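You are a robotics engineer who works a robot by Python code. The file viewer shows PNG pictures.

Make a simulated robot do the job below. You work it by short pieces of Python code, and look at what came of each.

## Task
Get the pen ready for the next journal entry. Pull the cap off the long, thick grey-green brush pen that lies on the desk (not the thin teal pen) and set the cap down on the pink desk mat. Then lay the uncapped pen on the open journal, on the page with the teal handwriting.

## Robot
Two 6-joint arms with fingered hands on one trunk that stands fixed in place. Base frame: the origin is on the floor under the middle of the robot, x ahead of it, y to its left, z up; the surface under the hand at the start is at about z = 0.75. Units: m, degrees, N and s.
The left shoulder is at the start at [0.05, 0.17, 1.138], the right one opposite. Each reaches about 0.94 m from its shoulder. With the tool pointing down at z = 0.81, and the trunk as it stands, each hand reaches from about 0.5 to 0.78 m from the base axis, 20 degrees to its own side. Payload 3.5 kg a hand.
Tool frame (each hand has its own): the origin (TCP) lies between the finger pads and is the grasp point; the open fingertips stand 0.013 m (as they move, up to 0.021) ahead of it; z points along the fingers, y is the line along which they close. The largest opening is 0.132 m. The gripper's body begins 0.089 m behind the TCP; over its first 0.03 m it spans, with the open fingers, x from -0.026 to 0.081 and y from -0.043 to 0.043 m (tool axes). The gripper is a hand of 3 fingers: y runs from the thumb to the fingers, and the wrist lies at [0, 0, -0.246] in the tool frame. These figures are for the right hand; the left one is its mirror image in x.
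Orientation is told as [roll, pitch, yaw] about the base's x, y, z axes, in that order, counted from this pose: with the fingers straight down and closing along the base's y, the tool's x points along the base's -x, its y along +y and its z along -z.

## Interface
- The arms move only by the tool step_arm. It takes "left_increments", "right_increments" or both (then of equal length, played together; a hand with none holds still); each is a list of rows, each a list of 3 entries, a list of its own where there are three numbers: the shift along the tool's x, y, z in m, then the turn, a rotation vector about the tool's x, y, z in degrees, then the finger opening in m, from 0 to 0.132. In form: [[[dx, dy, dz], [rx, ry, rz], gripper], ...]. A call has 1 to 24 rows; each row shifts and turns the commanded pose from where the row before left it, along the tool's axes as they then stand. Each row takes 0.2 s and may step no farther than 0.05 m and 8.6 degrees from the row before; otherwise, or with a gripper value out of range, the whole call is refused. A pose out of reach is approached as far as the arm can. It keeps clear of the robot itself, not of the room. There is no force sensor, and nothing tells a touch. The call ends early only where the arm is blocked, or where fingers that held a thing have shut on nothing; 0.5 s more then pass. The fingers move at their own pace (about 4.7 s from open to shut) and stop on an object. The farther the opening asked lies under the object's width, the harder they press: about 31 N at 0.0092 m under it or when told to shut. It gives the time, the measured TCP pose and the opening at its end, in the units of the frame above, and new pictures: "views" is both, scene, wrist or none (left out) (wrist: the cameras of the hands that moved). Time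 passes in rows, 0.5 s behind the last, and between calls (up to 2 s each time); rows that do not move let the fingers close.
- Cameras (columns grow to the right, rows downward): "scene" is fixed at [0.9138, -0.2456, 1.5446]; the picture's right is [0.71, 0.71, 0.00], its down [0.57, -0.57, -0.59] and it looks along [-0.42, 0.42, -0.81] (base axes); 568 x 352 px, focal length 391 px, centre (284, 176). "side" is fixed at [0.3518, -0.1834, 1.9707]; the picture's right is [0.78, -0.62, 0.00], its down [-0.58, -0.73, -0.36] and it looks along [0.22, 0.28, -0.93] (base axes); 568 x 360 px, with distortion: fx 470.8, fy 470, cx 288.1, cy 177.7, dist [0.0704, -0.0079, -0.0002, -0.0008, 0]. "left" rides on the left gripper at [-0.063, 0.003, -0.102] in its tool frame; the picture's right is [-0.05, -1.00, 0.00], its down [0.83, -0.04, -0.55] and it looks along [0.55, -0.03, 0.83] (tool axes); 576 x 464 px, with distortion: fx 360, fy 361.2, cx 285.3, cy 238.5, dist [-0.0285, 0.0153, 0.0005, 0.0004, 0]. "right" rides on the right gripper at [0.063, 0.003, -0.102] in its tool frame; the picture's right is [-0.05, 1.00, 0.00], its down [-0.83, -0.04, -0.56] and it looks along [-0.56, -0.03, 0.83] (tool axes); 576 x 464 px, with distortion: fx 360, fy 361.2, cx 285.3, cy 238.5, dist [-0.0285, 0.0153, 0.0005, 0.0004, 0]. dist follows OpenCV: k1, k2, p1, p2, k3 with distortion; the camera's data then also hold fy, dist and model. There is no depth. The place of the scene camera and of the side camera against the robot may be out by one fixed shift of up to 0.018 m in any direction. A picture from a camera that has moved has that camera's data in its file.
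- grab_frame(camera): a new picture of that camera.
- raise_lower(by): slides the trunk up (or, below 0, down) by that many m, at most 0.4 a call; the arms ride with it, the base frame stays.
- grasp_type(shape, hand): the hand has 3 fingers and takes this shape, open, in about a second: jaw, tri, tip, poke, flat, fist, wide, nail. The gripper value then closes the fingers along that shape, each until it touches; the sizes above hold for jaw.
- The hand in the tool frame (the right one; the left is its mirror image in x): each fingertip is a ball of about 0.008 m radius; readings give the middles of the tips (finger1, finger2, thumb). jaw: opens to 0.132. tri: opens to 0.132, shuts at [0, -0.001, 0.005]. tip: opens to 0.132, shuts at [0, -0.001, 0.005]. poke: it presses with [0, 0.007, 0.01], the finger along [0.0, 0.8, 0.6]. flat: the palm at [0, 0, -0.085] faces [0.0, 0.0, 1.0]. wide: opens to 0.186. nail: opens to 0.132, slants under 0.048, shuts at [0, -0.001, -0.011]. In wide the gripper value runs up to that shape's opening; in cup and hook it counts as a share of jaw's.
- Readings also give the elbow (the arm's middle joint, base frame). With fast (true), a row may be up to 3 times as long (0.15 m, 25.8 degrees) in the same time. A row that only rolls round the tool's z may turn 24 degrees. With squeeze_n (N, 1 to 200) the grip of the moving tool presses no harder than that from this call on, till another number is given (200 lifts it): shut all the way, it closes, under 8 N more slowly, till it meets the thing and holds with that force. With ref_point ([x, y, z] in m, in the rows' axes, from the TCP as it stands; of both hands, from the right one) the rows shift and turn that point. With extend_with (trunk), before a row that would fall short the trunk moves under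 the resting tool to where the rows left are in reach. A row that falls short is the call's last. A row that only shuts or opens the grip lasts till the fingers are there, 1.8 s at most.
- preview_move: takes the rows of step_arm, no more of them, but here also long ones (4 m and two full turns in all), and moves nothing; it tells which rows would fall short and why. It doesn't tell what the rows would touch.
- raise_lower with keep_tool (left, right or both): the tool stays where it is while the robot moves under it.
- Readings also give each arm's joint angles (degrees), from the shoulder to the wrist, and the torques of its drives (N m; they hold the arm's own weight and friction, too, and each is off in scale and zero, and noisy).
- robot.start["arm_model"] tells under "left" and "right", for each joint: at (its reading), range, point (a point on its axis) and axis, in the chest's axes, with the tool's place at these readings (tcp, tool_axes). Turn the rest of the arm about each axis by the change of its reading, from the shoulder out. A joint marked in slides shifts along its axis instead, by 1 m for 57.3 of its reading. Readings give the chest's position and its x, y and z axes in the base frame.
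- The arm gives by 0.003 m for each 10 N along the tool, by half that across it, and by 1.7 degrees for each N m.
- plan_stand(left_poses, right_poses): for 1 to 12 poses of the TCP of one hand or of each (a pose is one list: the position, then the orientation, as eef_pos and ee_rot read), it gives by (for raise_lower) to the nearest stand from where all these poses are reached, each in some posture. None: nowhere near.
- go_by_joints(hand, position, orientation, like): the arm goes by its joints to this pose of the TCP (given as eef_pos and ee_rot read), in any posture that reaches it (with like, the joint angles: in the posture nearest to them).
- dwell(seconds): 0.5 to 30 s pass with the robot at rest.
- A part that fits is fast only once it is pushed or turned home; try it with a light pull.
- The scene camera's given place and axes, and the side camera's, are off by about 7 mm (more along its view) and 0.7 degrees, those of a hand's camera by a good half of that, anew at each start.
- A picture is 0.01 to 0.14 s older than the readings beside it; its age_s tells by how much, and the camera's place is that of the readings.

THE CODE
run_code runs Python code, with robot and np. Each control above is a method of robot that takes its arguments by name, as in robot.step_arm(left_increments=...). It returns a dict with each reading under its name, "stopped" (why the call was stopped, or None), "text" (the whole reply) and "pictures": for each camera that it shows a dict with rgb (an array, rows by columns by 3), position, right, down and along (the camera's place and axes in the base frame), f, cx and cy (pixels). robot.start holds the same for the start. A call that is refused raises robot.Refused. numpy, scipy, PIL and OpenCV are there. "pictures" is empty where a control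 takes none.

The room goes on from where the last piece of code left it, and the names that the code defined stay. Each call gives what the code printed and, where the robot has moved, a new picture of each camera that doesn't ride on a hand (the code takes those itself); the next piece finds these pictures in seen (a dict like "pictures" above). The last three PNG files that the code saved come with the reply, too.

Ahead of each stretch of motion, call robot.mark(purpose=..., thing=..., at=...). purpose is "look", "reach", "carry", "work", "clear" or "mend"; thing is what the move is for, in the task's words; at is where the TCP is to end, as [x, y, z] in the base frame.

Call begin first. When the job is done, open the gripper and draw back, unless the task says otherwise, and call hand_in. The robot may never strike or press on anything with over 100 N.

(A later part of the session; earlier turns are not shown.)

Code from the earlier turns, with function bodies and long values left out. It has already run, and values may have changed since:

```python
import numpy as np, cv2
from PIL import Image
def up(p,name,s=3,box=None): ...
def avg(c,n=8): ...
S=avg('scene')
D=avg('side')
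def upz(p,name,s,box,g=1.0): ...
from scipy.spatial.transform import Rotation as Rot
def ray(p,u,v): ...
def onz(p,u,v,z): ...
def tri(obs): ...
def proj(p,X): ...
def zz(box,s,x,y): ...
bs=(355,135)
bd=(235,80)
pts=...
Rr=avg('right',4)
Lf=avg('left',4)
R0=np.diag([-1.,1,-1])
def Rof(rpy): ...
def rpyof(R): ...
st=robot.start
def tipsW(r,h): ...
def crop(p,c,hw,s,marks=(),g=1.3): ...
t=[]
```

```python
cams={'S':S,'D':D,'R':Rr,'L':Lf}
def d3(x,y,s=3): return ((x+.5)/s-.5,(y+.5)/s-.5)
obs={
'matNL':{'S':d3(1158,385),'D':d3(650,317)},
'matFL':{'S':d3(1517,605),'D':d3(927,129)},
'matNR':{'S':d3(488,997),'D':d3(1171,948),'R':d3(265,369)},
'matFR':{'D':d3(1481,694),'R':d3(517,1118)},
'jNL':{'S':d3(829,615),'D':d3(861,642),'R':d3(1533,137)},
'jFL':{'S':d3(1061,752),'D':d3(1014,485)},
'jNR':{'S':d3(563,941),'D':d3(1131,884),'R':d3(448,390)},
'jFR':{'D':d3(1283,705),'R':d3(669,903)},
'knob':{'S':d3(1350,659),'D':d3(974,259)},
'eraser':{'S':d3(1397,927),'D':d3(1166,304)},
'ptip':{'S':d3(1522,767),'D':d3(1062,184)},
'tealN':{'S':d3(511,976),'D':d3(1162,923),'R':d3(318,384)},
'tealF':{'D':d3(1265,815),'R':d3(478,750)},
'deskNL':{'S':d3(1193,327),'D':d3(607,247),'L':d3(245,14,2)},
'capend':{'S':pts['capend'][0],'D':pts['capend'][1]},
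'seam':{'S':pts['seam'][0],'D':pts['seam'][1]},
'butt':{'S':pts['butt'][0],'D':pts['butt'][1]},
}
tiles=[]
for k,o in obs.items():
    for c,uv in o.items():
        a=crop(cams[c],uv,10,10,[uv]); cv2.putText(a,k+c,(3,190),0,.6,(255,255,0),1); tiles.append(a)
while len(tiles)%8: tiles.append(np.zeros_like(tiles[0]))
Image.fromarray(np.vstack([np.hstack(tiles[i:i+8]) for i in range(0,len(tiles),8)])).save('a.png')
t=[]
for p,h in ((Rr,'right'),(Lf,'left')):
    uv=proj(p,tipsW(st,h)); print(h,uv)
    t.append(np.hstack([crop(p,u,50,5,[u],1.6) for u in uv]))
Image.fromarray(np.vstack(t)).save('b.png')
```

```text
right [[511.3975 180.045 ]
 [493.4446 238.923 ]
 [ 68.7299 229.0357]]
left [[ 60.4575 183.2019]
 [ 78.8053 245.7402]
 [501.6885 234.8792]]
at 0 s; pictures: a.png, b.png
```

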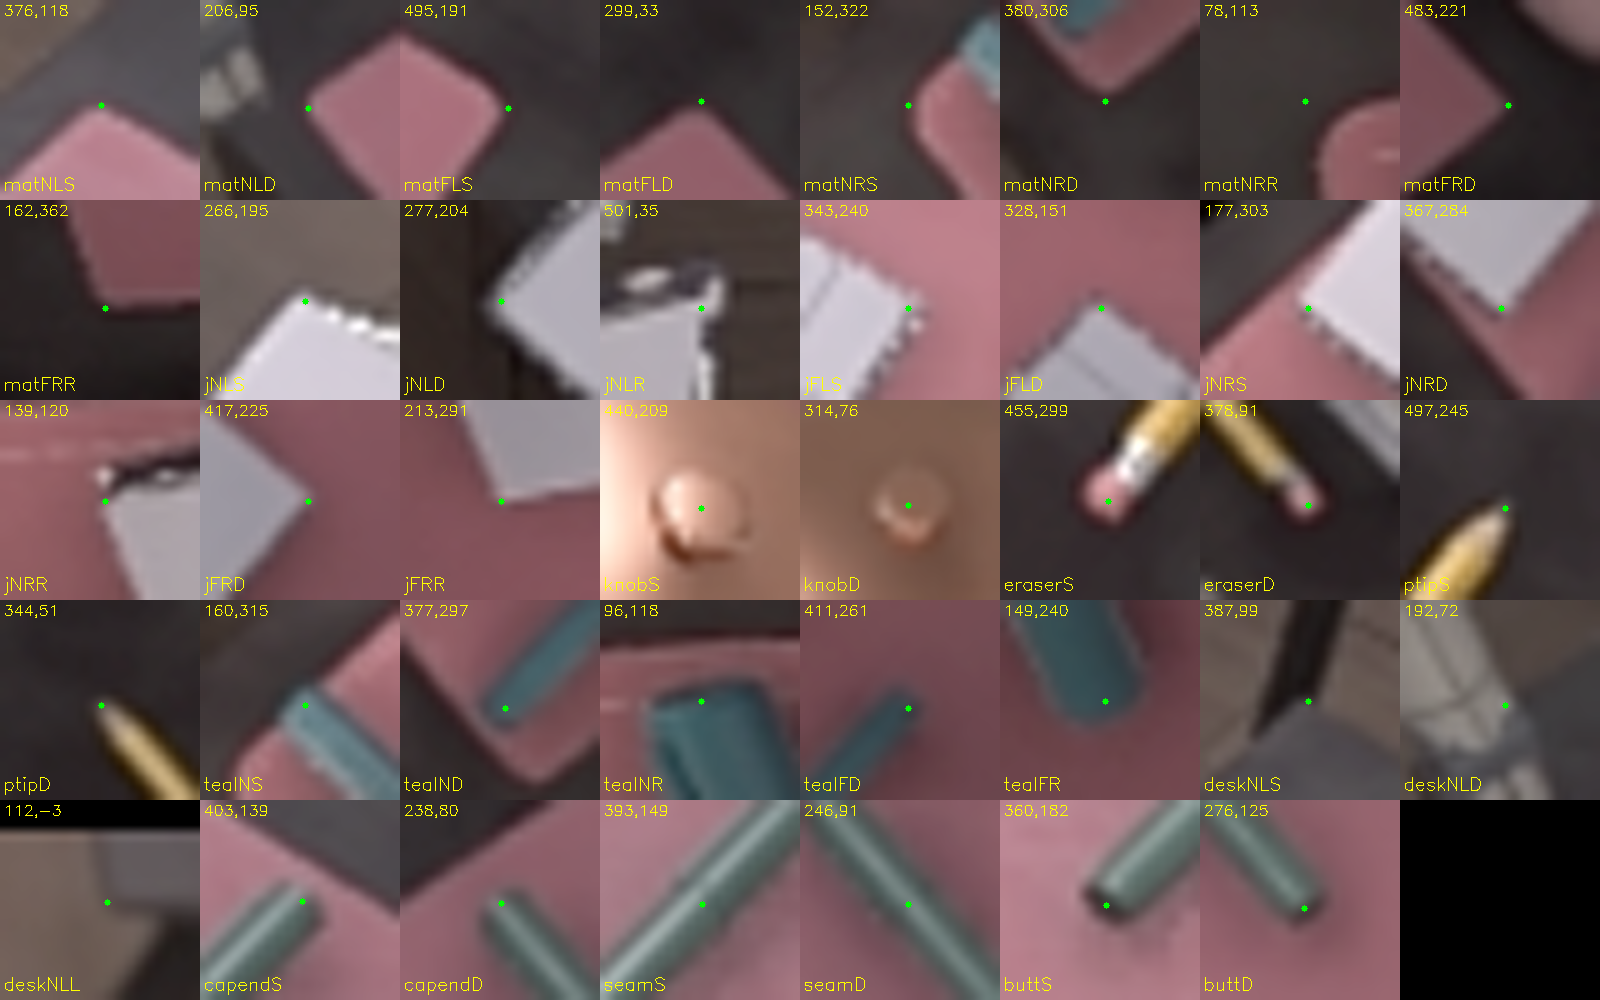

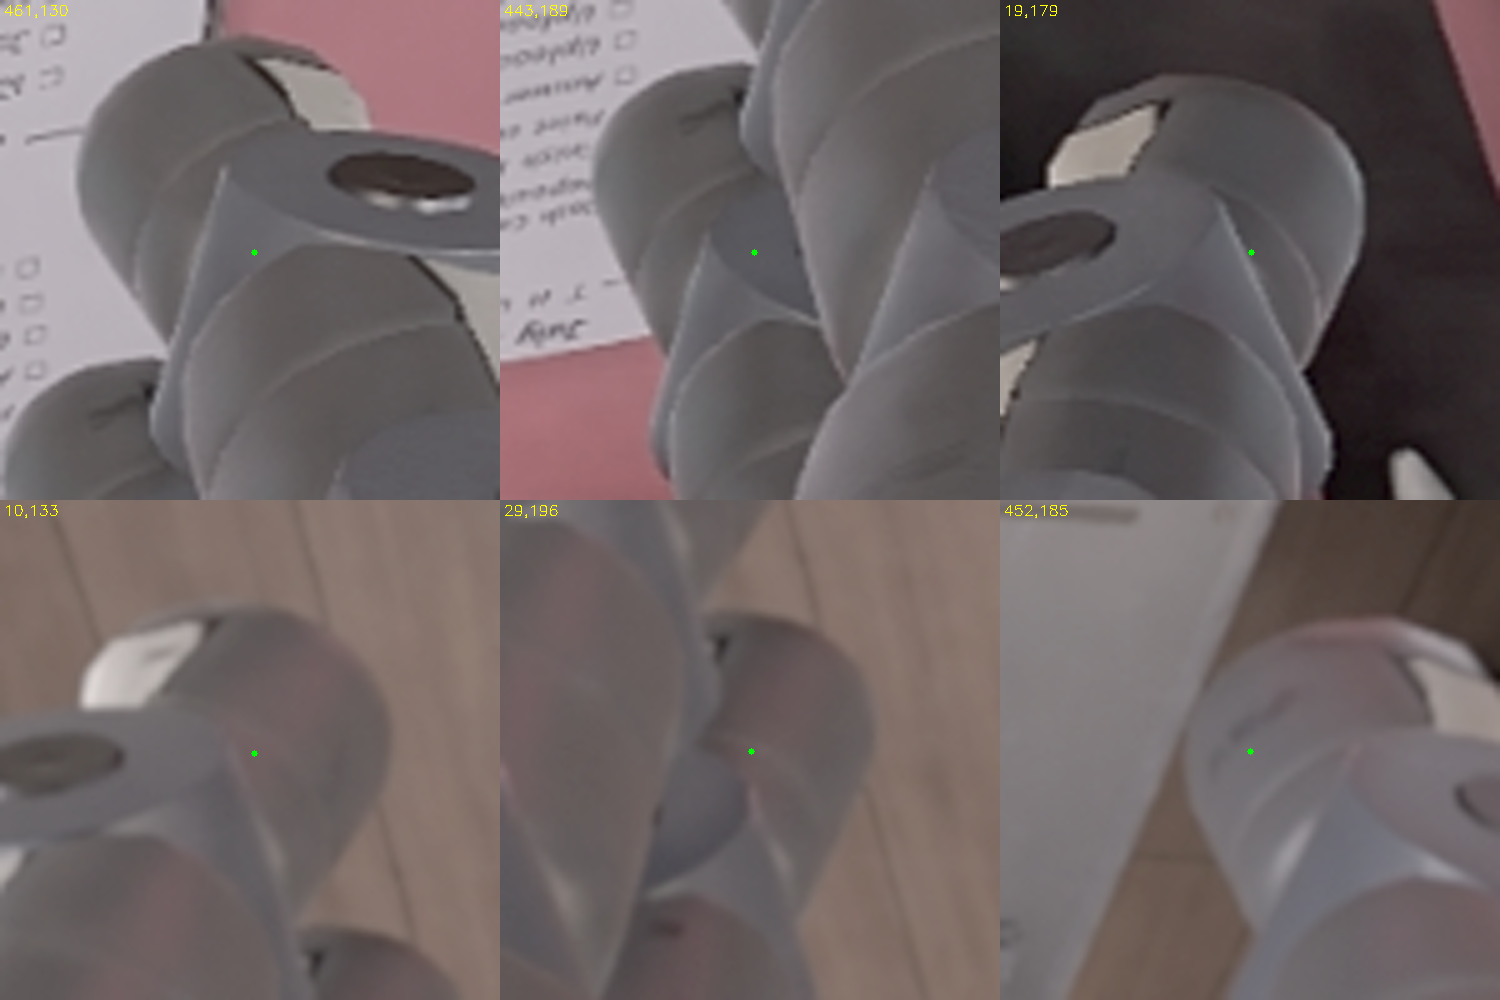

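```python
from scipy.optimize import least_squares
del obs['deskNL']['D']
def adj(p,x):
    B=np.stack([p['right'],p['down'],p['along']],1)
    q=dict(p); q['position']=np.array(p['position'])+B@x[:3]
    B2=B@Rot.from_rotvec(x[3:]).as_matrix(); q['right'],q['down'],q['along']=B2.T; return q
TR,TL=tipsW(st,'right'),tipsW(st,'left')
def c10(x0,y0,x,y,s=10): return (x0+x/s-.5,y0+y/s-.5)
known=[('S',TR[2],c10(148,221,205,205),1.2),('S',TR[1],c10(218,168,237,232),1),('S',TL[2],c10(331,35,143,200),1),('S',TL[0],c10(372,6,192,210),.7),('S',TL[1],c10(372,6,108,170),.7),
('D',TR[2],c10(349,262,205,150),1.5),('D',TR[0],c10(303,207,175,178),1.5),('D',TL[2],c10(187,90,205,138),1.5),
('R',TR[0],c10(461,130,225,168,5),2.5),('R',TR[1],c10(443,189,223,180,5),2.5),('R',TR[2],c10(19,179,222,200,5),2.5),
('L',TL[0],c10(10,133,244,235,5),2.5),('L',TL[1],c10(29,196,245,227,5),2.5),('L',TL[2],c10(452,185,329,243,5),2.5)]
camid={'S':0,'D':1,'R':2,'L':3}
zrel={'matNL':0,'matFL':0,'matNR':0,'matFR':0,'deskNL':-.003,'capend':.009,'seam':.009,'butt':.008,'eraser':.001,'ptip':.001,'tealN':.006,'tealF':.005}
def BA(verbose=True):
    names=list(obs)
    X0=np.array([onz(cams[list(obs[n])[0]],*list(obs[n].values())[0],.76) for n in names])
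    def res(x):
        C={k:adj(cams[k],x[6*camid[k[0]]:6*camid[k[0]]+6]) for k in cams}; z=x[24]; X=x[25:].reshape(-1,3); r=[]
        for n,Xn in zip(names,X):
            for c,uv in obs[n].items(): r+=list((proj(C[c],Xn)[0]-uv)/(.5 if c[0] in 'SD' else 1.))
            if n in zrel: r.append((Xn[2]-z-zrel[n])/.001)
        for c,Xk,uv,s in known: r+=list((proj(C[c],Xk)[0]-uv)/s)
        for i in range(4):
            r+=list(x[6*i:6*i+3]/(.012 if i<2 else .003)); r+=list(x[6*i+3:6*i+6]/np.radians(.6 if i<2 else .35))
        return np.array(r)
    s=least_squares(res,np.r_[np.zeros(24),.755,X0.ravel()],loss='soft_l1',f_scale=2,x_scale=.01)
    sd=np.sqrt(np.diag(np.linalg.inv(s.jac.T@s.jac)))
    x=s.x; W=dict(zip(names,x[25:].reshape(-1,3)))
    if verbose:
        print('cost',s.cost,'zmat',x[24],sd[24])
        for i in range(4): print(x[6*i:6*i+3],np.degrees(x[6*i+3:6*i+6]))
        for n,e in zip(names,sd[25:].reshape(-1,3)): print(n,W[n],e)
    return x,W
xb,W=BA()
```

```text
cost 18.33675710177746 zmat 0.7530366491454397 0.00236676312640129
[ 0.0035  0.0035 -0.0107] [0.0658 0.021  1.13  ]
[ 0.0009  0.0052 -0.0054] [-0.4675 -0.2027 -0.298 ]
[0.001  0.0041 0.0001] [-0.2614  0.3945  0.4571]
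[-0.0018  0.0008  0.0044] [-0.0051 -0.1389 -0.0922]
matNL [0.5996 0.4773 0.7531] [0.0017 0.0027 0.0026]
matFL [0.9476 0.4783 0.753 ] [0.0021 0.0034 0.0025]
matNR [ 0.5998 -0.2732  0.7526] [0.0014 0.0018 0.0024]
matFR [ 0.9577 -0.2798  0.753 ] [0.0033 0.0021 0.0025]
jNL [0.5577 0.0881 0.7574] [0.0011 0.0017 0.0031]
jFL [0.764  0.1218 0.7572] [0.0015 0.002  0.0039]
jNR [ 0.6079 -0.2169  0.7572] [0.0014 0.0015 0.0028]
jFR [ 0.8124 -0.1822  0.7625] [0.0031 0.0017 0.0042]
knob [0.8781 0.3213 0.7795] [0.0017 0.0031 0.004 ]
eraser [1.0052 0.1777 0.7539] [0.0024 0.0024 0.0025]
ptip [1.0135 0.345  0.7542] [0.0023 0.003  0.0025]
tealN [ 0.6035 -0.2547  0.7595] [0.0014 0.0017 0.0024]
tealF [ 0.7365 -0.2413  0.7581] [0.0021 0.0018 0.0025]
deskNL [0.5782 0.5671 0.7501] [0.0016 0.0022 0.0025]
capend [0.6986 0.4572 0.7623] [0.0016 0.0028 0.0026]
seam [0.698  0.4115 0.7619] [0.0016 0.0026 0.0026]
butt [0.6985 0.2712 0.7608] [0.0014 0.0021 0.0025]
at 0 s; pictures: none, as the robot has not moved
```

```python
def pose(r,h): return np.array(r[h+'_eef_pos'],float),Rof(r[h+'_ee_rot'])
def rows_from(p0,Ra,path):
    out=[];p,R=p0,Ra
    for q,Q,g in path:
        out.append([[float(v) for v in R.T@(q-p)],[float(v) for v in Rot.from_matrix(R.T@Q).as_rotvec(degrees=True)],float(g)]); p,R=q,Q
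    return out
def ease(t): return t*t*(3-2*t)
def bez(C,s):
    C=[np.array(c,float) for c in C]
    while len(C)>1: C=[a*(1-s)+b*s for a,b in zip(C,C[1:])]
    return C[0]
def mkpath(p0,Ra,p1,Rb,g0,g1,n,via=(),rs=(0,1),gs=(0,1)):
    rv=Rot.from_matrix(Ra.T@Rb).as_rotvec(); P=[]
    for i in range(1,n+1):
        t=i/n; s=ease(t); sr=ease(np.clip((t-rs[0])/(rs[1]-rs[0]),0,1)); sg=np.clip((t-gs[0])/(gs[1]-gs[0]),0,1)
        P.append((bez([p0,*via,p1],s),Ra@Rot.from_rotvec(rv*sr).as_matrix(),g0+(g1-g0)*sg))
    return P
def tiltY(a): return Rot.from_euler('y',-a,degrees=True).as_matrix()
for a in (0,1,2,3,5):
    R=tiltY(a)@Rof([0,0,90]); 
    print(a,R[:,2],rpyof(R),robot.plan_stand(left_poses=[[0.6985,0.434,0.769,*map(float,rpyof(R))]])['text'])
    p0,Ra=pose(st,'left')
    print(robot.preview_move(left_increments=rows_from(p0,Ra,mkpath(p0,Ra,np.array([0.6985,0.434,0.769]),R,.13,.04,18)))['text'])
print(robot.plan_stand(left_poses=[[0.63,0.30,0.85,0,0,90],[0.66,0.34,0.77,0,0,90]],right_poses=[[0.63,0.18,0.85,0,0,90],[0.63,0.18,0.92,0,0,90],[0.70,-0.125,0.775,0,0,10]])['text'])
```

```text
0 [ 0.  0. -1.] [ 0.  0. 90.] by: None
left hand would fall short: row 16, 17 (row 16: joint 3 at its end (1 is at the shoulder); short by 0.008 m and 2.0 degrees; no clear posture reaches the last pose from here; it does with the tool turned by [0.0, -30.0, 0.0] degrees about the base axes; with extend_with the robot looks for a place from which the rows are in reach)
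left fingertips at the last pose, as now bent (base frame): [[0.624, 0.446, 0.765], [0.624, 0.422, 0.765], [0.773, 0.434, 0.767]]
1 [ 0.0175  0.     -0.9998] [-1.  0. 90.] by: None
left hand would fall short: row 17 (row 17: joint 3 at its end (1 is at the shoulder); short by 0.009 m and 2.0 degrees; the last pose is in reach with the trunk moved by -0.1 m; with extend_with the robot looks for a place from which the rows are in reach)
left fingertips at the last pose, as now bent (base frame): [[0.624, 0.446, 0.764], [0.625, 0.422, 0.764], [0.773, 0.434, 0.768]]
2 [ 0.0349  0.     -0.9994] [-2.  0. 90.] by: None
left hand would fall short: row 17 (row 17: joint 3 at its end (1 is at the shoulder); short by 0.004 m and 1.0 degrees; the last pose is in reach with the trunk moved by -0.05 m; with extend_with the robot looks for a place from which the rows are in reach)
left fingertips at the last pose, as now bent (base frame): [[0.625, 0.446, 0.763], [0.625, 0.422, 0.763], [0.773, 0.434, 0.769]]
3 [ 0.0523  0.     -0.9986] [-3.  0. 90.] by: None
every row is in reach
left fingertips at the last pose, as now bent (base frame): [[0.625, 0.446, 0.761], [0.625, 0.422, 0.761], [0.774, 0.434, 0.77]]
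5 [ 0.0872  0.     -0.9962] [-5.  0. 90.] by: None
every row is in reach
left fingertips at the last pose, as now bent (base frame): [[0.625, 0.446, 0.759], [0.625, 0.422, 0.759], [0.773, 0.434, 0.773]]
by: None
at 0 s; pictures: scene, side
```

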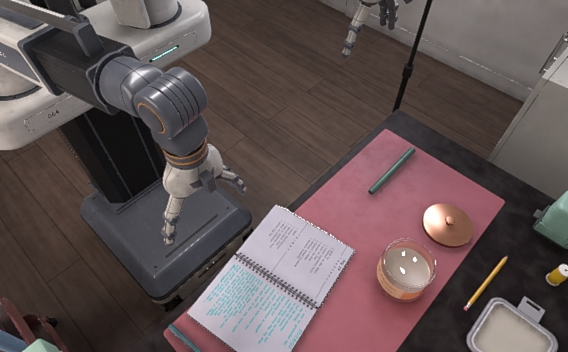

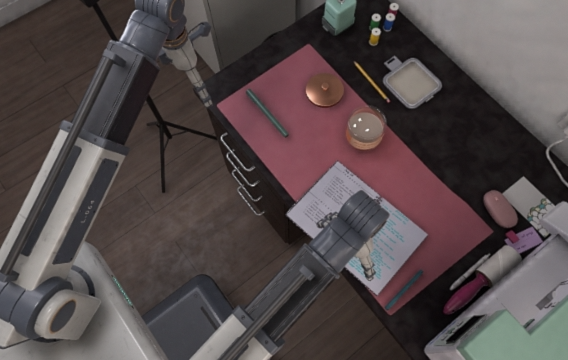

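```python
AM=robot.start['arm_model']
def fk(h,q):
    m=AM[h]; T=np.eye(4)
    for i in range(7):
        ax=np.array(m['axis'][i]); d=q[i]-m['at'][i]; A=np.eye(4)
        if np.linalg.norm(ax)==0: continue
        if m['slides'][i]: A[:3,3]=ax*d/57.3
        else:
            A[:3,:3]=Rot.from_rotvec(ax*np.radians(d)).as_matrix(); pt=np.array(m['point'][i]); A[:3,3]=pt-A[:3,:3]@pt
        T=T@A
    return T[:3,:3]@m['tcp']+T[:3,3],T[:3,:3]@np.array(m['tool_axes']).T
def ik(h,p,R,cz=1.1381):
    def f(x):
        q=np.insert(x,2,0);a,B=fk(h,q); return np.r_[(a+[.001,0,cz]-p)*5,Rot.from_matrix(B@R.T).as_rotvec()]
    return least_squares(f,np.delete(AM[h]['at'],2)).x.round(1)
for a in (2,3,4):
    for cz in (1.138,1.04): print(a,cz,ik('left',np.array([0.6985,0.434,0.769]),tiltY(a)@Rof([0,0,90]),cz))
for h,ps in (('left',[[0.63,0.30,0.85,0,0,90],[0.65,0.29,0.84,0,0,80],[0.66,0.34,0.77,0,0,80]]),('right',[[0.63,0.18,0.85,0,0,90],[0.63,0.17,0.90,0,0,80],[0.70,-0.125,0.775,0,0,10]])):
    for p in ps:
        p0,Ra=pose(st,h)
        print(h,p,ik(h,np.array(p[:3]),Rof(p[3:]),1.04),robot.plan_stand(**{h+'_poses':[p]})['text'],robot.preview_move(**{h+'_increments':rows_from(p0,Ra,mkpath(p0,Ra,np.array(p[:3]),Rof(p[3:]),.13,.04,18))})['text'][:150])
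```

```text
2 1.138 [ 22.5  79.8  16.2   0.8 -78.  157.4]
2 1.04 [ 22.5  87.8  15.6   0.8 -86.  157.5]
3 1.138 [ 22.6  79.7  16.    1.2 -77.  157.2]
3 1.04 [ 22.6  87.8  15.4   1.2 -85.1 157.3]
4 1.138 [ 22.7  79.7  15.8   1.6 -76.  156.9]
4 1.04 [ 22.7  87.8  15.2   1.6 -84.1 157.2]
left [0.63, 0.3, 0.85, 0, 0, 90] [ 12.7  95.3  10.1   0.  -95.3 167.3] by: 0.0 every row is in reach
left fingertips at the last pose, as now bent (base frame): [[0.556, 0.312, 0.846], [0.556, 0.288, 0.846], [0.705, 0.3, 0.848]]
left [0.65, 0.29, 0.84, 0, 0, 80] [ 11.4  94.2  11.1   0.  -94.3 158.6] by: 0.0 every row is in reach
left fingertips at the last pose, as now bent (base frame): [[0.579, 0.314, 0.836], [0.575, 0.291, 0.836], [0.724, 0.277, 0.838]
left [0.66, 0.34, 0.77, 0, 0, 80] [ 15.6  87.7  12.3   0.  -87.8 154.4] by: -0.1 every row is in reach
left fingertips at the last pose, as now bent (base frame): [[0.589, 0.365, 0.766], [0.585, 0.341, 0.766], [0.734, 0.327, 0.767]
right [0.63, 0.18, 0.85, 0, 0, 90] [ -31.1   94.6   14.9    0.   -94.7 -148.9] by: None every row is in reach
right fingertips at the last pose, as now bent (base frame): [[0.555, 0.167, 0.847], [0.555, 0.191, 0.847], [0.704, 0.179, 0.849
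right [0.63, 0.17, 0.9, 0, 0, 80] [ -30.4   98.9   14.9    0.   -98.9 -139.6] by: None every row is in reach
right fingertips at the last pose, as now bent (base frame): [[0.554, 0.171, 0.897], [0.558, 0.194, 0.897], [0.703, 0.156, 0.899
right [0.7, -0.125, 0.775, 0, 0, 10] [ -4.   88.2  13.3  -0.  -88.3 -96. ] by: -0.1 every row is in reach
right fingertips at the last pose, as now bent (base frame): [[0.675, -0.055, 0.772], [0.698, -0.051, 0.772], [0.712, -0.199, 0.
at 0 s; pictures: scene, side
```

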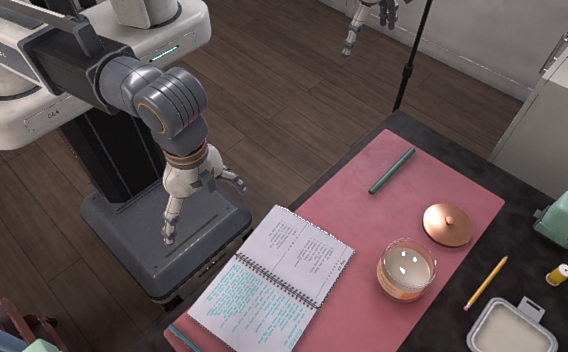

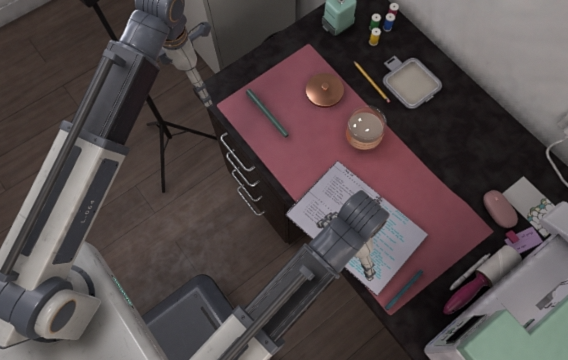

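```python
print('pole foot',onz(D,165,125,0.15))
def show(r):
    print('stopped',r['stopped'],'clock',r['clock'],'chest',r['chest position'])
    for h in ('left','right'):
        print(h,r[h+'_eef_pos'],r[h+'_ee_rot'],'gap',r[h+'_finger_gap'],'tips',r[h+'_fingertips'],'\n   q',r[h+'_joint angles'],'tau',r[h+'_joint torques'])
RG=tiltY(2.5)@Rof([0,0,90])
robot.mark(purpose='reach',thing='cap of the grey-green brush pen',at=[0.6985,0.434,0.769])
r=robot.raise_lower(by=-0.1); show(r); r_low=r
cams['R1']=avg('right',4); cams['L1']=avg('left',4)
p0,Ra=pose(r,'left')
rows=rows_from(p0,Ra,mkpath(p0,Ra,np.array([0.696,0.434,0.83]),RG,.04,.036,18,via=[(0.68,0.432,0.93)]))
pv=robot.preview_move(left_increments=rows)['text']; print(pv)
if pv.startswith('every'):
    r=robot.step_arm(left_increments=rows); show(r); r2=r
    cams['L2']=avg('left',4); upz(cams['L2'],'a.png',2.5,(0,0,576,464),1.2)
```

```text
pole foot [0.5167 0.878  0.15  ]
stopped None clock 1.8 chest [0.0012, 0.0009, 1.0349]
left [0.5293, 0.4118, 0.9427] [0.0, 0.1, -0.1] gap 0.1317 tips [[-0.0117, 0.0737, 0.0046], [0.0131, 0.0744, 0.0049], [-0.0006, -0.0753, 0.0034]] 
   q [26.6, 106.1, 0.0, 7.9, 0.0, -106.2, 63.4] tau [0.07, 12.57, 0.55, 5.82, -0.09, 0.08, -0.05]
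right [0.5759, -0.0972, 0.8764] [0.0, 0.1, 0.0] gap 0.1318 tips [[0.0115, 0.0738, 0.0046], [-0.0117, 0.0744, 0.0051], [0.0008, -0.0761, 0.0042]] 
   q [-7.8, 99.4, 0.0, 6.7, 0.0, -99.4, -82.2] tau [0.6, 13.67, 1.08, 4.43, -0.02, 0.03, 0.05]
every row is in reach
left fingertips at the last pose, as now bent (base frame): [[0.622, 0.445, 0.823], [0.622, 0.421, 0.823], [0.771, 0.433, 0.83]]
stopped None clock 6.6 chest [0.0014, 0.0009, 1.0349]
left [0.695, 0.434, 0.8316] [-2.7, 0.0, 90.2] gap 0.0364 tips [[-0.0111, 0.0257, 0.0049], [0.0117, 0.0259, 0.0054], [-0.0001, -0.0269, 0.0047]] 
   q [22.5, 93.6, 0.0, 15.3, 0.9, -91.1, 157.7] tau [0.15, 16.88, 0.53, 0.51, -0.08, -0.04, -0.07]
right [0.5765, -0.0976, 0.8748] [0.0, 0.1, 0.0] gap 0.1318 tips [[0.0115, 0.0738, 0.0046], [-0.0117, 0.0744, 0.0051], [0.0008, -0.0761, 0.0042]] 
   q [-7.8, 99.3, 0.0, 6.7, 0.0, -99.4, -82.2] tau [0.36, 14.28, 1.11, 4.72, 0.03, -0.09, 0.02]
at 7 s; pictures: scene, side, a.png
```

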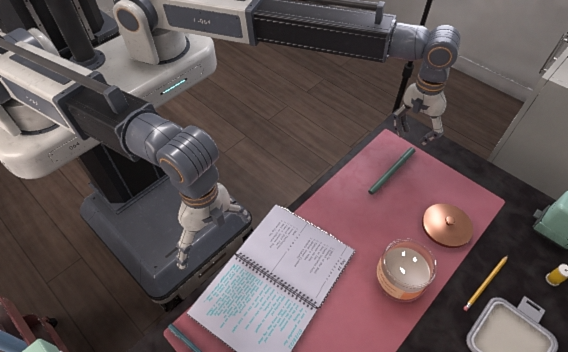

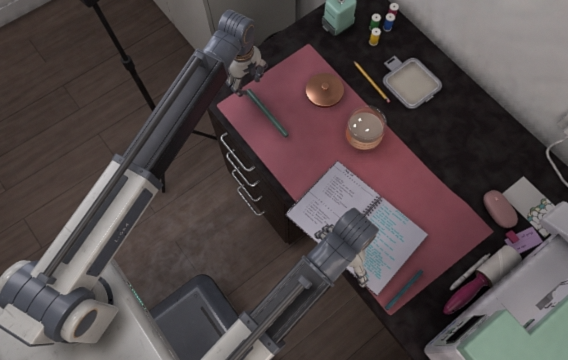

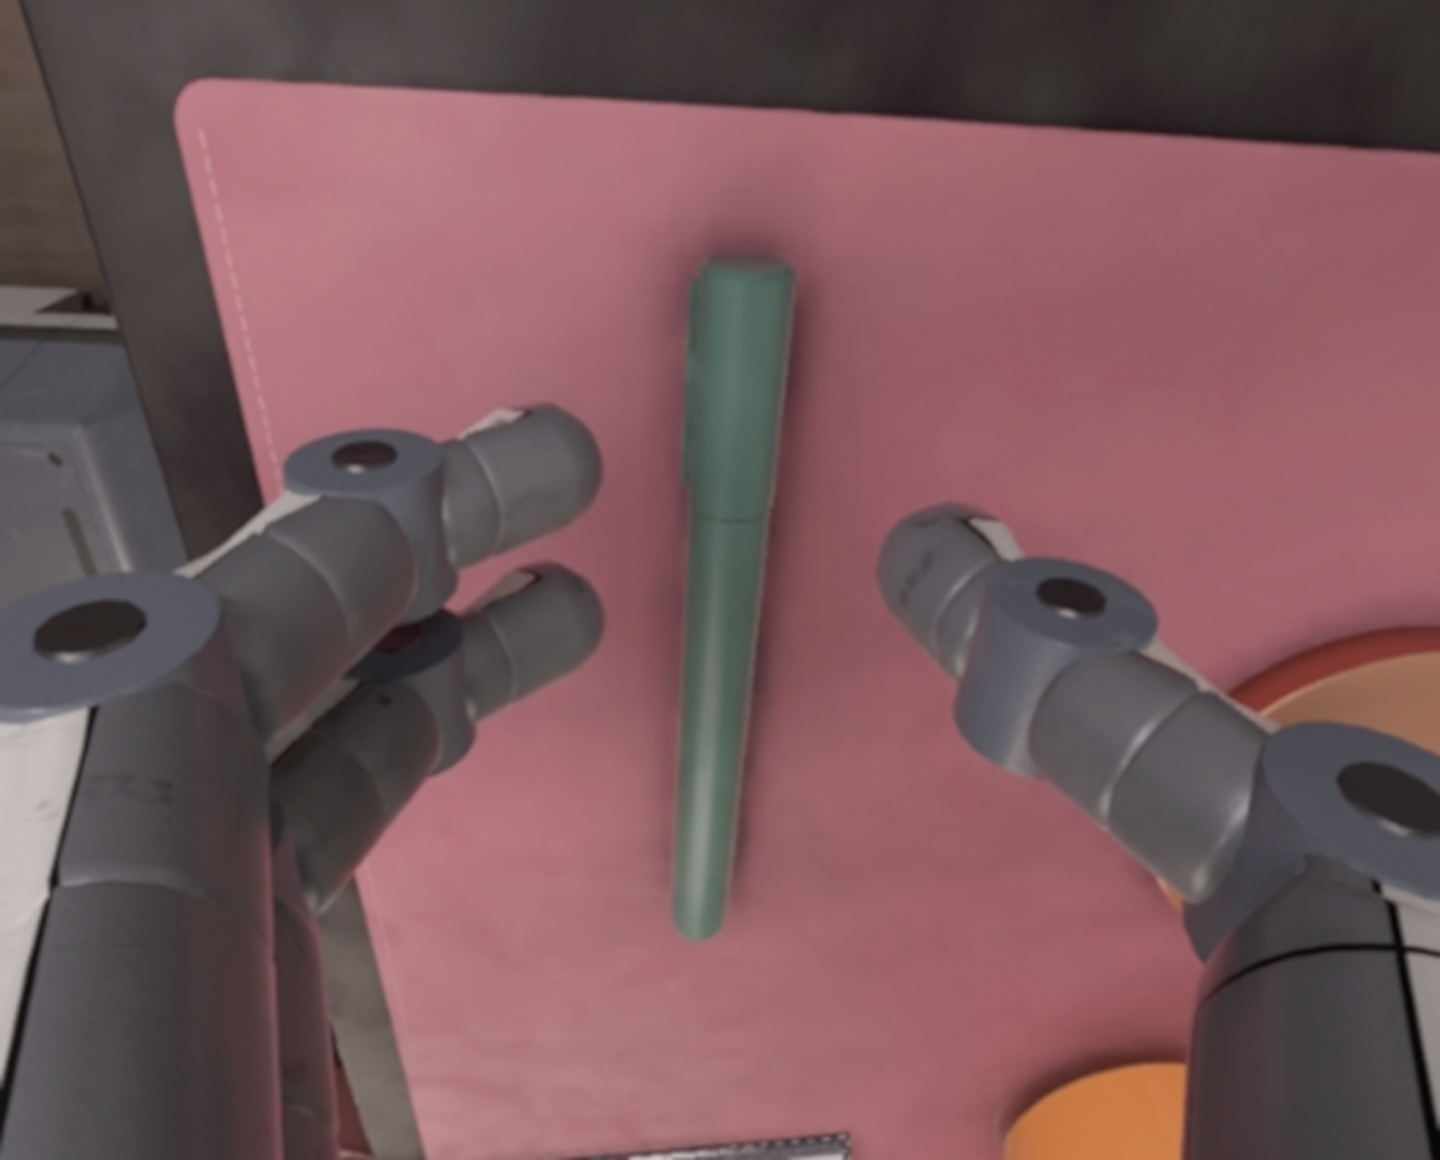

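```python
L2=cams['L2']; cams['S2']=avg('scene');cams['D2']=avg('side')
uv=proj(L2,tipsW(r2,'left')); print(uv)
Image.fromarray(crop(L2,(295,185),110,6,uv,1.2)).save('a.png')
T2=tipsW(r2,'left');TR2=tipsW(r2,'right')
Sa=adj(cams['S2'],xb[:6]);Da=adj(cams['D2'],xb[6:12])
Image.fromarray(np.vstack([np.hstack([crop(Sa,proj(Sa,T2).mean(0),30,10,proj(Sa,T2)),crop(Da,proj(Da,T2).mean(0),30,10,proj(Da,T2))]),np.hstack([crop(L2,(80,45),30,10),crop(L2,(280,360),30,10)])])).save('b.png')
upz(cams['R1'],'c.png',3,(0,0,576,464),1.3)
La=adj(L2,xb[18:24]); print({k:proj(La,W[k]) for k in ('capend','seam','butt','matNL','jFL')})
```

```text
[[206.2686 185.4962]
 [210.3514 242.5978]
 [361.3326 222.205 ]]
{'capend': array([[293.1287,  97.8331]]), 'seam': array([[285.9807, 190.1327]]), 'butt': array([[275.984 , 362.7002]]), 'matNL': array([[61.9271, 33.0904]]), 'jFL': array([[335.9209, 455.8136]])}
at 7 s; pictures: a.png, b.png, c.png
```

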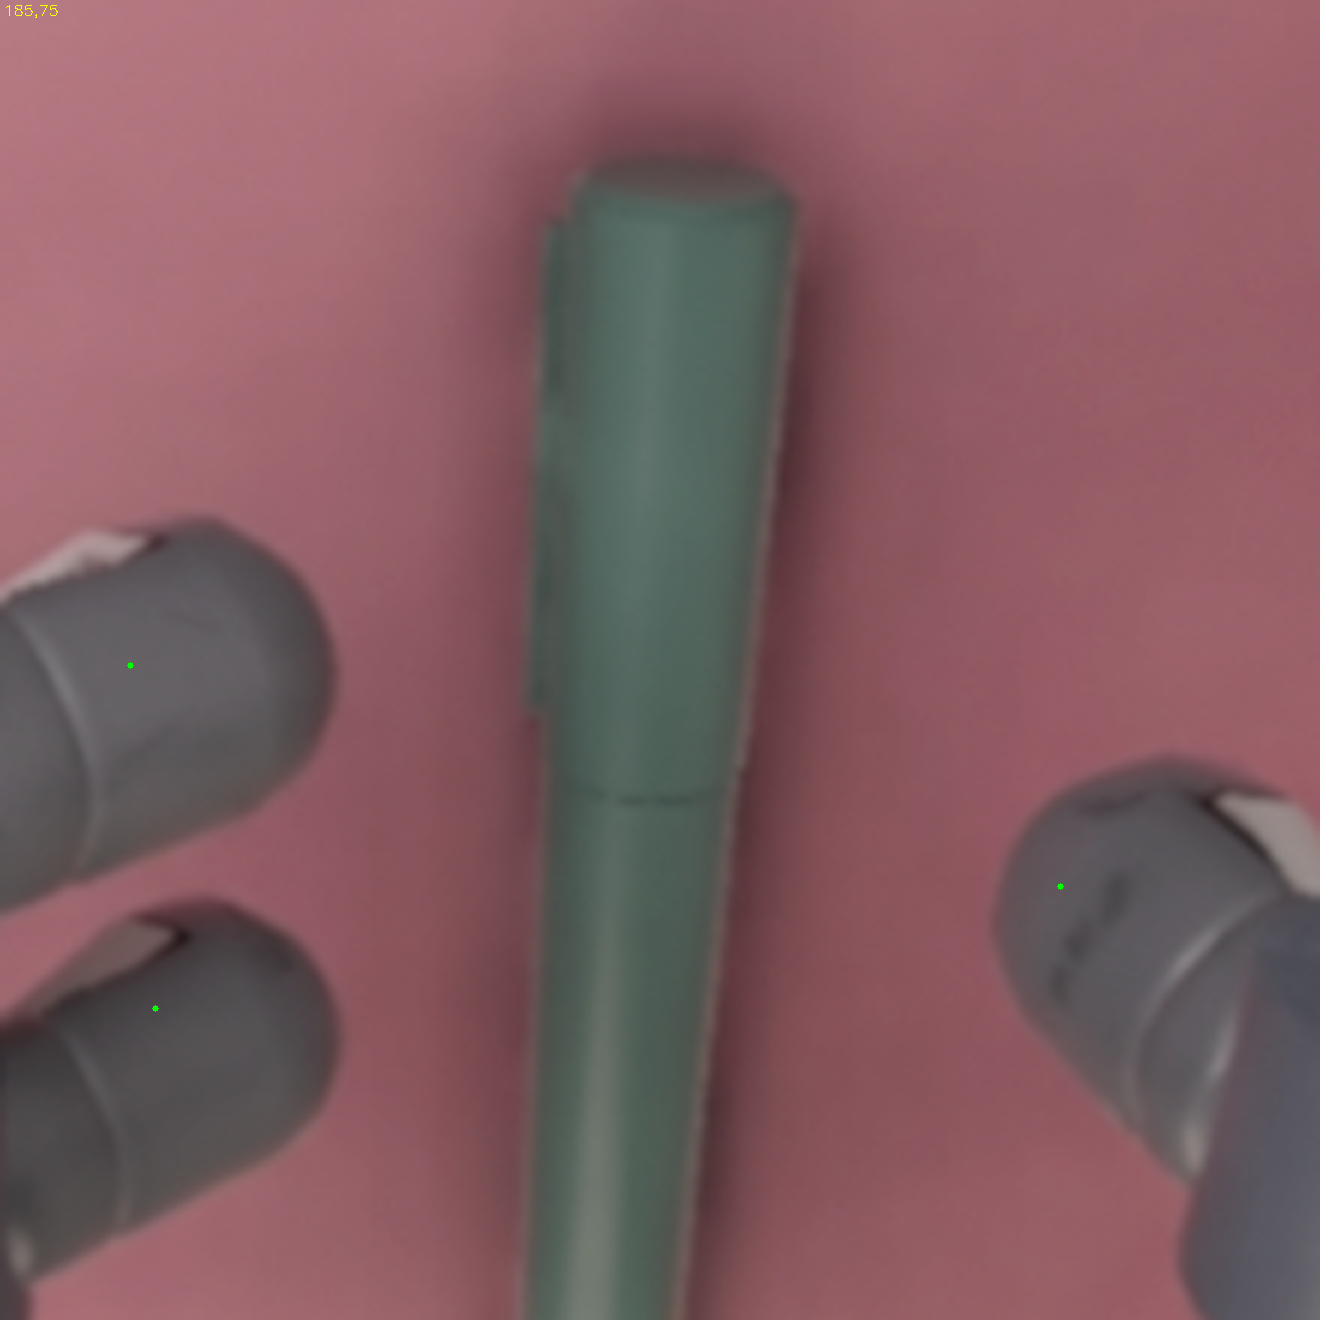

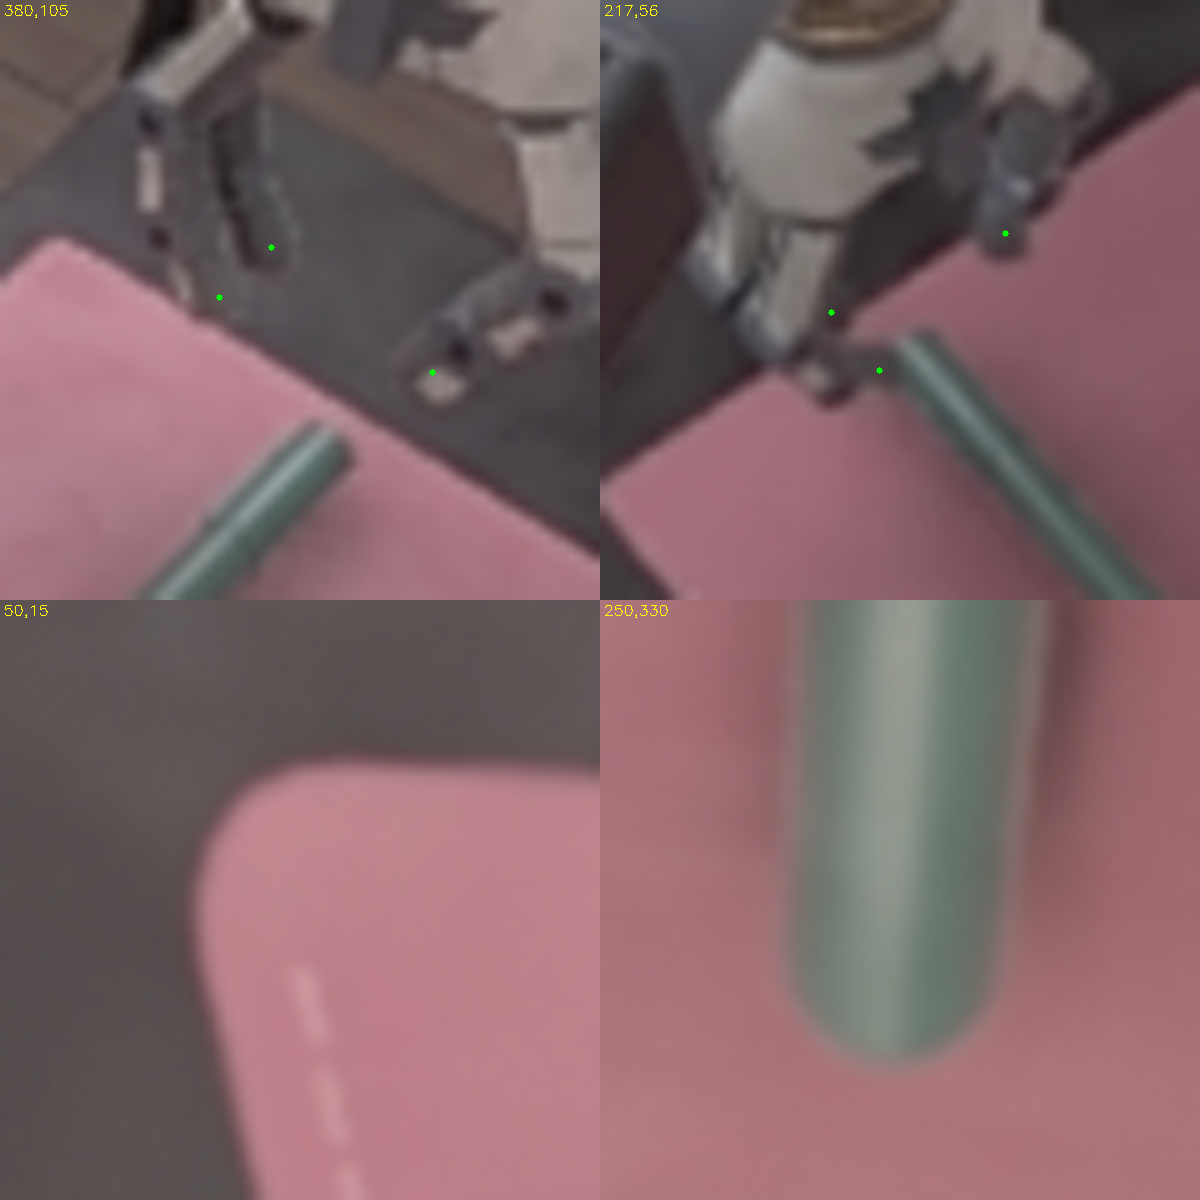

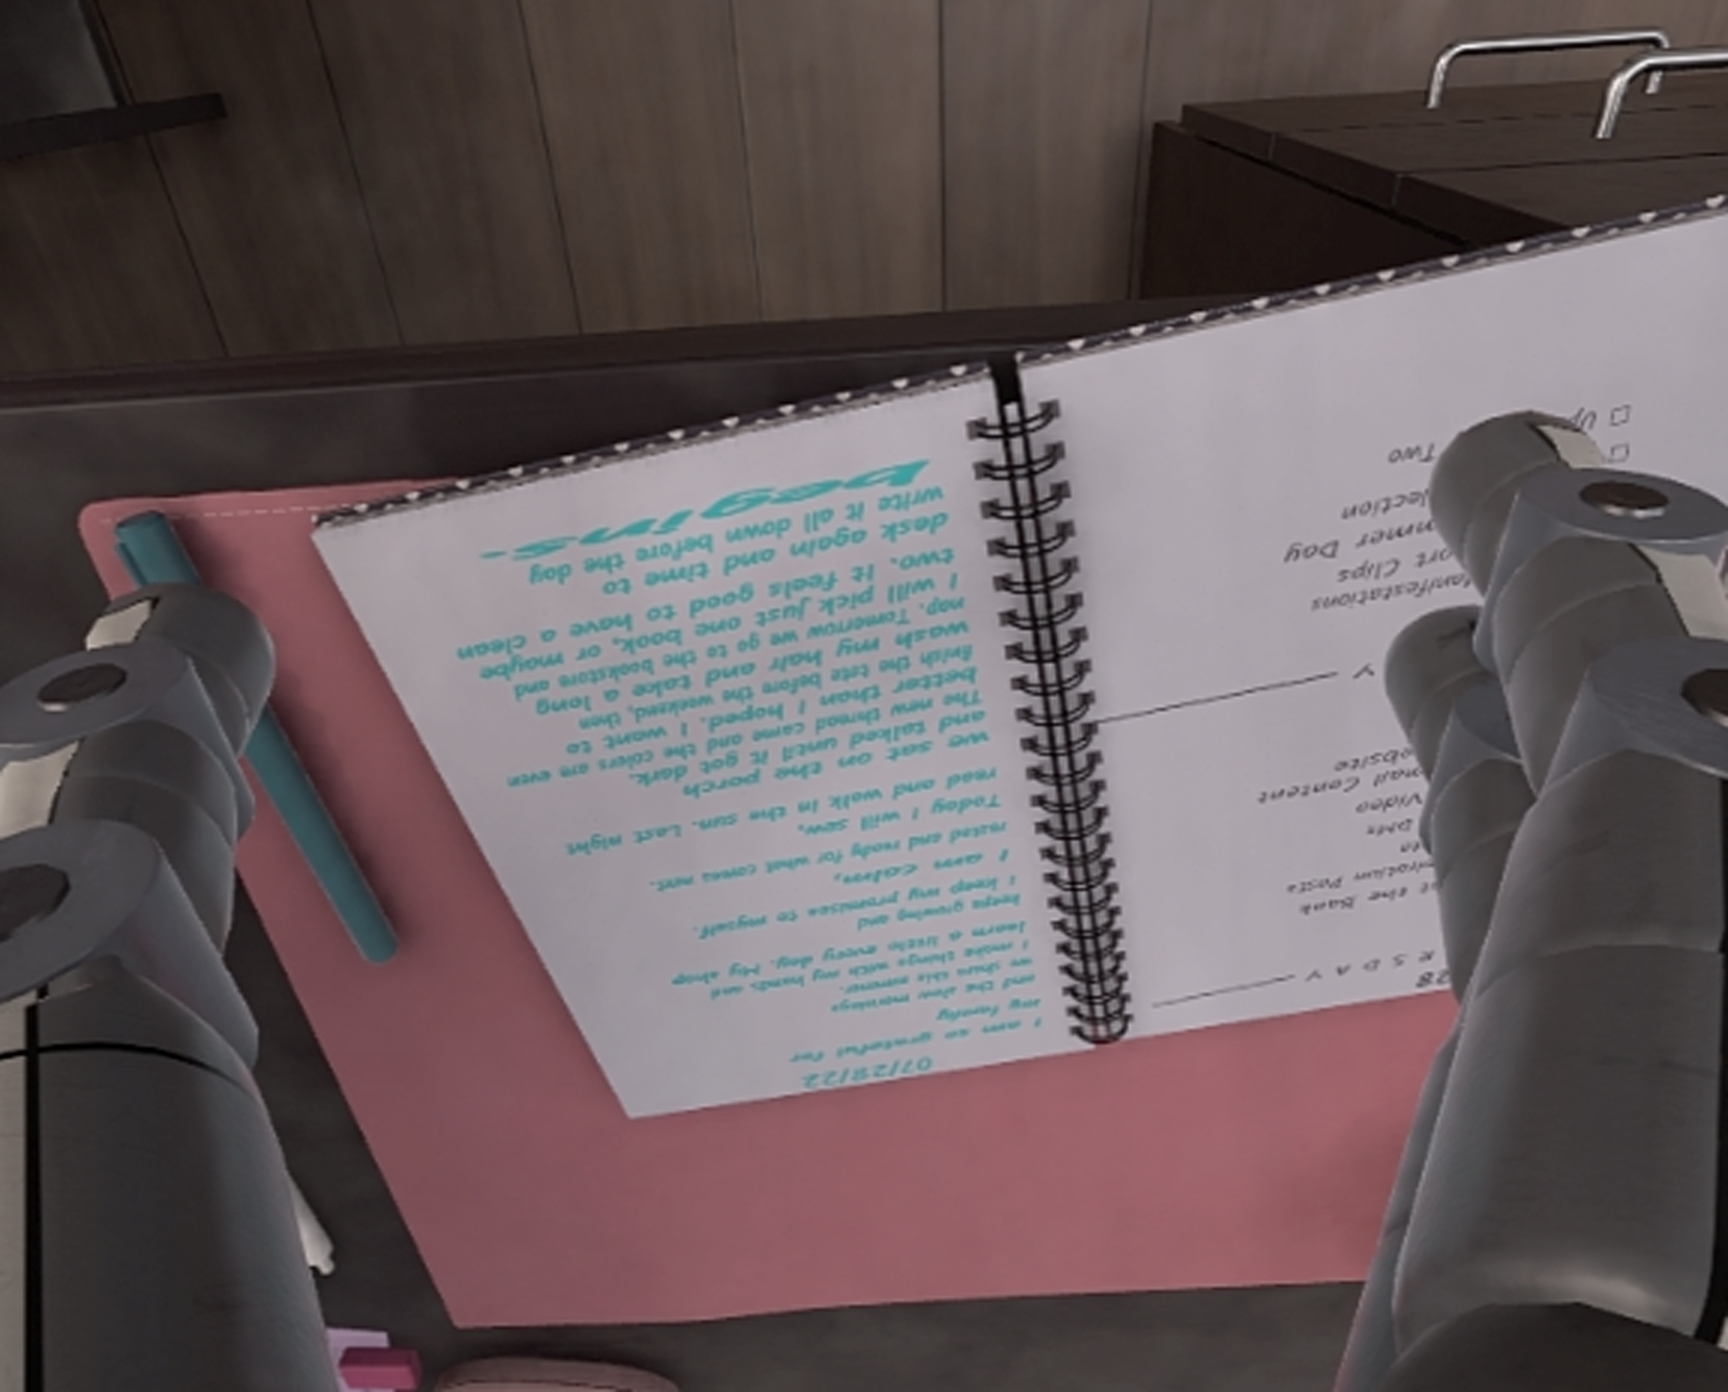

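```python
known[10]=('R',TR[2],c10(19,179,210,210,5),2.5); known[13]=('L',TL[2],c10(452,185,346,258,5),2.5)
known+=[('L2',T2[0],c10(185,75,186,670,6),1.5),('L2',T2[1],c10(185,75,201,1037,6),1.5),('L2',T2[2],c10(185,75,1163,927,6),1.5),
 ('S2',T2[0],c10(380,105,266,250),1),('S2',T2[1],c10(380,105,212,298),1),('S2',T2[2],c10(380,105,430,375),1),
 ('D2',T2[1],c10(217,56,277,367),1),('D2',T2[2],c10(217,56,403,235),1)]
obs['capend']['L2']=c10(185,75,686,190,6);obs['seam']={'L2':c10(185,75,645,757,6)};obs['butt']['L2']=c10(250,330,295,378);obs['matNL']['L2']=c10(50,15,157,157)
obs['jFL']['L2']=d3(845,1140,2.5)
obs['jNR']['R1']=d3(312,537);obs['jFR']['R1']=d3(630,1118);obs['matFR']['R1']=d3(457,1328);obs['matNR']['R1']=d3(69,503)
obs['jNM']={'R':d3(952,268),'R1':d3(993,376)};obs['jFM']={'R':d3(1044,837),'R1':d3(1097,1048)}
obs['line1']={'R':d3(1219,509),'R1':d3(1336,674)};obs['line2']={'R':d3(1092,799),'R1':d3(1153,1005)};obs['box']={'R':d3(1415,299),'R1':d3(1620,415)};obs['dash']={'R':d3(584,408),'R1':d3(493,555)}
xb,W=BA()
La=adj(L2,xb[18:24])
for n,w in (('capend',(799-570)/6),('seam',(742-548)/6),('seam',(735-548)/6),('butt',21.8)):
    print(n,w*((W[n]-La['position'])@La['along'])/360)
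```

```text
cost 36.57513803863374 zmat 0.7539125947026232 0.0009940019971627079
[ 0.0003  0.0037 -0.0077] [0.0951 0.2933 1.0775]
[ 0.0019  0.0079 -0.0014] [-0.2945 -0.2469 -0.2782]
[0.0002 0.0034 0.0006] [-0.4524  0.7199  0.7031]
[-0.0037 -0.0011  0.006 ] [ 0.0689 -0.0552 -0.2663]
matNL [0.6007 0.4791 0.7535] [0.0008 0.0006 0.0012]
matFL [0.9479 0.4789 0.7538] [0.0013 0.0019 0.0014]
matNR [ 0.6003 -0.2705  0.753 ] [0.0011 0.0013 0.0012]
matFR [ 0.9568 -0.2774  0.7541] [0.0025 0.0018 0.0013]
jNL [0.5585 0.0893 0.7582] [0.0009 0.0014 0.0026]
jFL [0.7644 0.1239 0.755 ] [0.001  0.0012 0.0015]
jNR [ 0.6087 -0.2148  0.7594] [0.0011 0.0012 0.0017]
jFR [ 0.8123 -0.1799  0.7633] [0.0024 0.0013 0.0022]
knob [0.8781 0.3219 0.7802] [0.0012 0.0024 0.0035]
eraser [1.0048 0.1784 0.7547] [0.0014 0.0015 0.0014]
ptip [1.0134 0.3456 0.7551] [0.0014 0.0018 0.0014]
tealN [ 0.6038 -0.2523  0.7602] [0.0012 0.0013 0.0013]
tealF [ 0.7362 -0.2392  0.759 ] [0.0017 0.0015 0.0014]
deskNL [0.5789 0.568  0.7509] [0.0013 0.0016 0.0014]
capend [0.6993 0.4557 0.764 ] [0.0005 0.0006 0.0012]
seam [0.6995 0.4082 0.7629] [0.0006 0.001  0.0014]
butt [0.6993 0.2717 0.7618] [0.0008 0.0011 0.001 ]
jNM [ 0.5812 -0.0666  0.7665] [0.003  0.0014 0.0102]
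jFM [ 0.7859 -0.0323  0.766 ] [0.0058 0.0018 0.0052]
line1 [0.6583 0.0172 0.7622] [0.0035 0.0028 0.0057]
line2 [ 0.7718 -0.0154  0.7626] [0.0055 0.002  0.0052]
box [0.5971 0.0638 0.764 ] [0.0019 0.0034 0.0049]
dash [ 0.6144 -0.1749  0.7633] [0.0029 0.0024 0.0067]
capend 0.016759294051998944
seam 0.01663945248757444
seam 0.016039059872043404
butt 0.015838559872291647
at 7 s; pictures: none, as the robot has not moved
```

```python
def fkW(r,h):
    a,B=fk(h,r[h+'_joint angles']); C=np.array(r['chest axes']).T; return C@a+r['chest position'],rpyof(C@B)
for rr in (st,r_low,r2): print(rr['left_eef_pos'],fkW(rr,'left'))
RG=tiltY(2.0)@Rof([0,0,90])
p0,Ra=pose(r,'left')
rows=rows_from(p0,Ra,mkpath(p0,Ra,np.array([0.6983,0.432,0.772]),RG,.036,.032,8,via=[(0.6983,0.432,0.80)],gs=(0,.1)))
pv=robot.preview_move(left_increments=rows)['text']; print(pv)
if pv.startswith('every'):
    r=robot.step_arm(left_increments=rows); show(r); r3=r; print(fkW(r,'left'))
    cams['L3']=avg('left',4); La=adj(cams['L3'],xb[18:24])
    Image.fromarray(crop(cams['L3'],(295,225),125,5,np.vstack([proj(La,tipsW(r,'left')),proj(La,W['capend']),proj(La,W['seam'])]),1.2)).save('a.png')
    upz(cams['L3'],'b.png',2.5,(0,0,576,464),1.2)
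```

```text
[0.5295, 0.4109, 1.042] (array([0.5294, 0.4111, 1.0445]), array([ 0.0045, -0.0089, -0.    ]))
[0.5293, 0.4118, 0.9427] (array([0.529 , 0.4103, 0.9441]), array([-0.0403,  0.0805,  0.    ]))
[0.695, 0.434, 0.8316] (array([0.6952, 0.4334, 0.8327]), array([-2.6521, -0.1212, 90.1646]))
every row is in reach
left fingertips at the last pose, as now bent (base frame): [[0.673, 0.443, 0.766], [0.673, 0.419, 0.766], [0.726, 0.431, 0.768]]
stopped None clock 8.5 chest [0.0014, 0.0009, 1.0349]
left [0.6987, 0.4305, 0.7718] [-1.9, -0.1, 89.8] gap 0.0318 tips [[-0.012, 0.0244, 0.0043], [0.0118, 0.0242, 0.0055], [0.0006, -0.0256, 0.0035]] 
   q [22.1, 88.7, 0.0, 15.5, 0.6, -86.7, 157.7] tau [0.29, 16.51, 0.47, -1.59, -0.01, 0.06, -0.02]
right [0.5765, -0.0976, 0.8748] [0.0, 0.1, 0.0] gap 0.1318 tips [[0.0115, 0.0738, 0.0046], [-0.0117, 0.0744, 0.0051], [0.0008, -0.0761, 0.0042]] 
   q [-7.8, 99.3, 0.0, 6.7, 0.0, -99.4, -82.2] tau [0.26, 13.91, 1.05, 4.37, -0.07, -0.12, 0.05]
(array([0.6989, 0.431 , 0.7738]), array([-2.0759, -0.2073, 89.8261]))
at 9 s; pictures: scene, side, a.png, b.png
```

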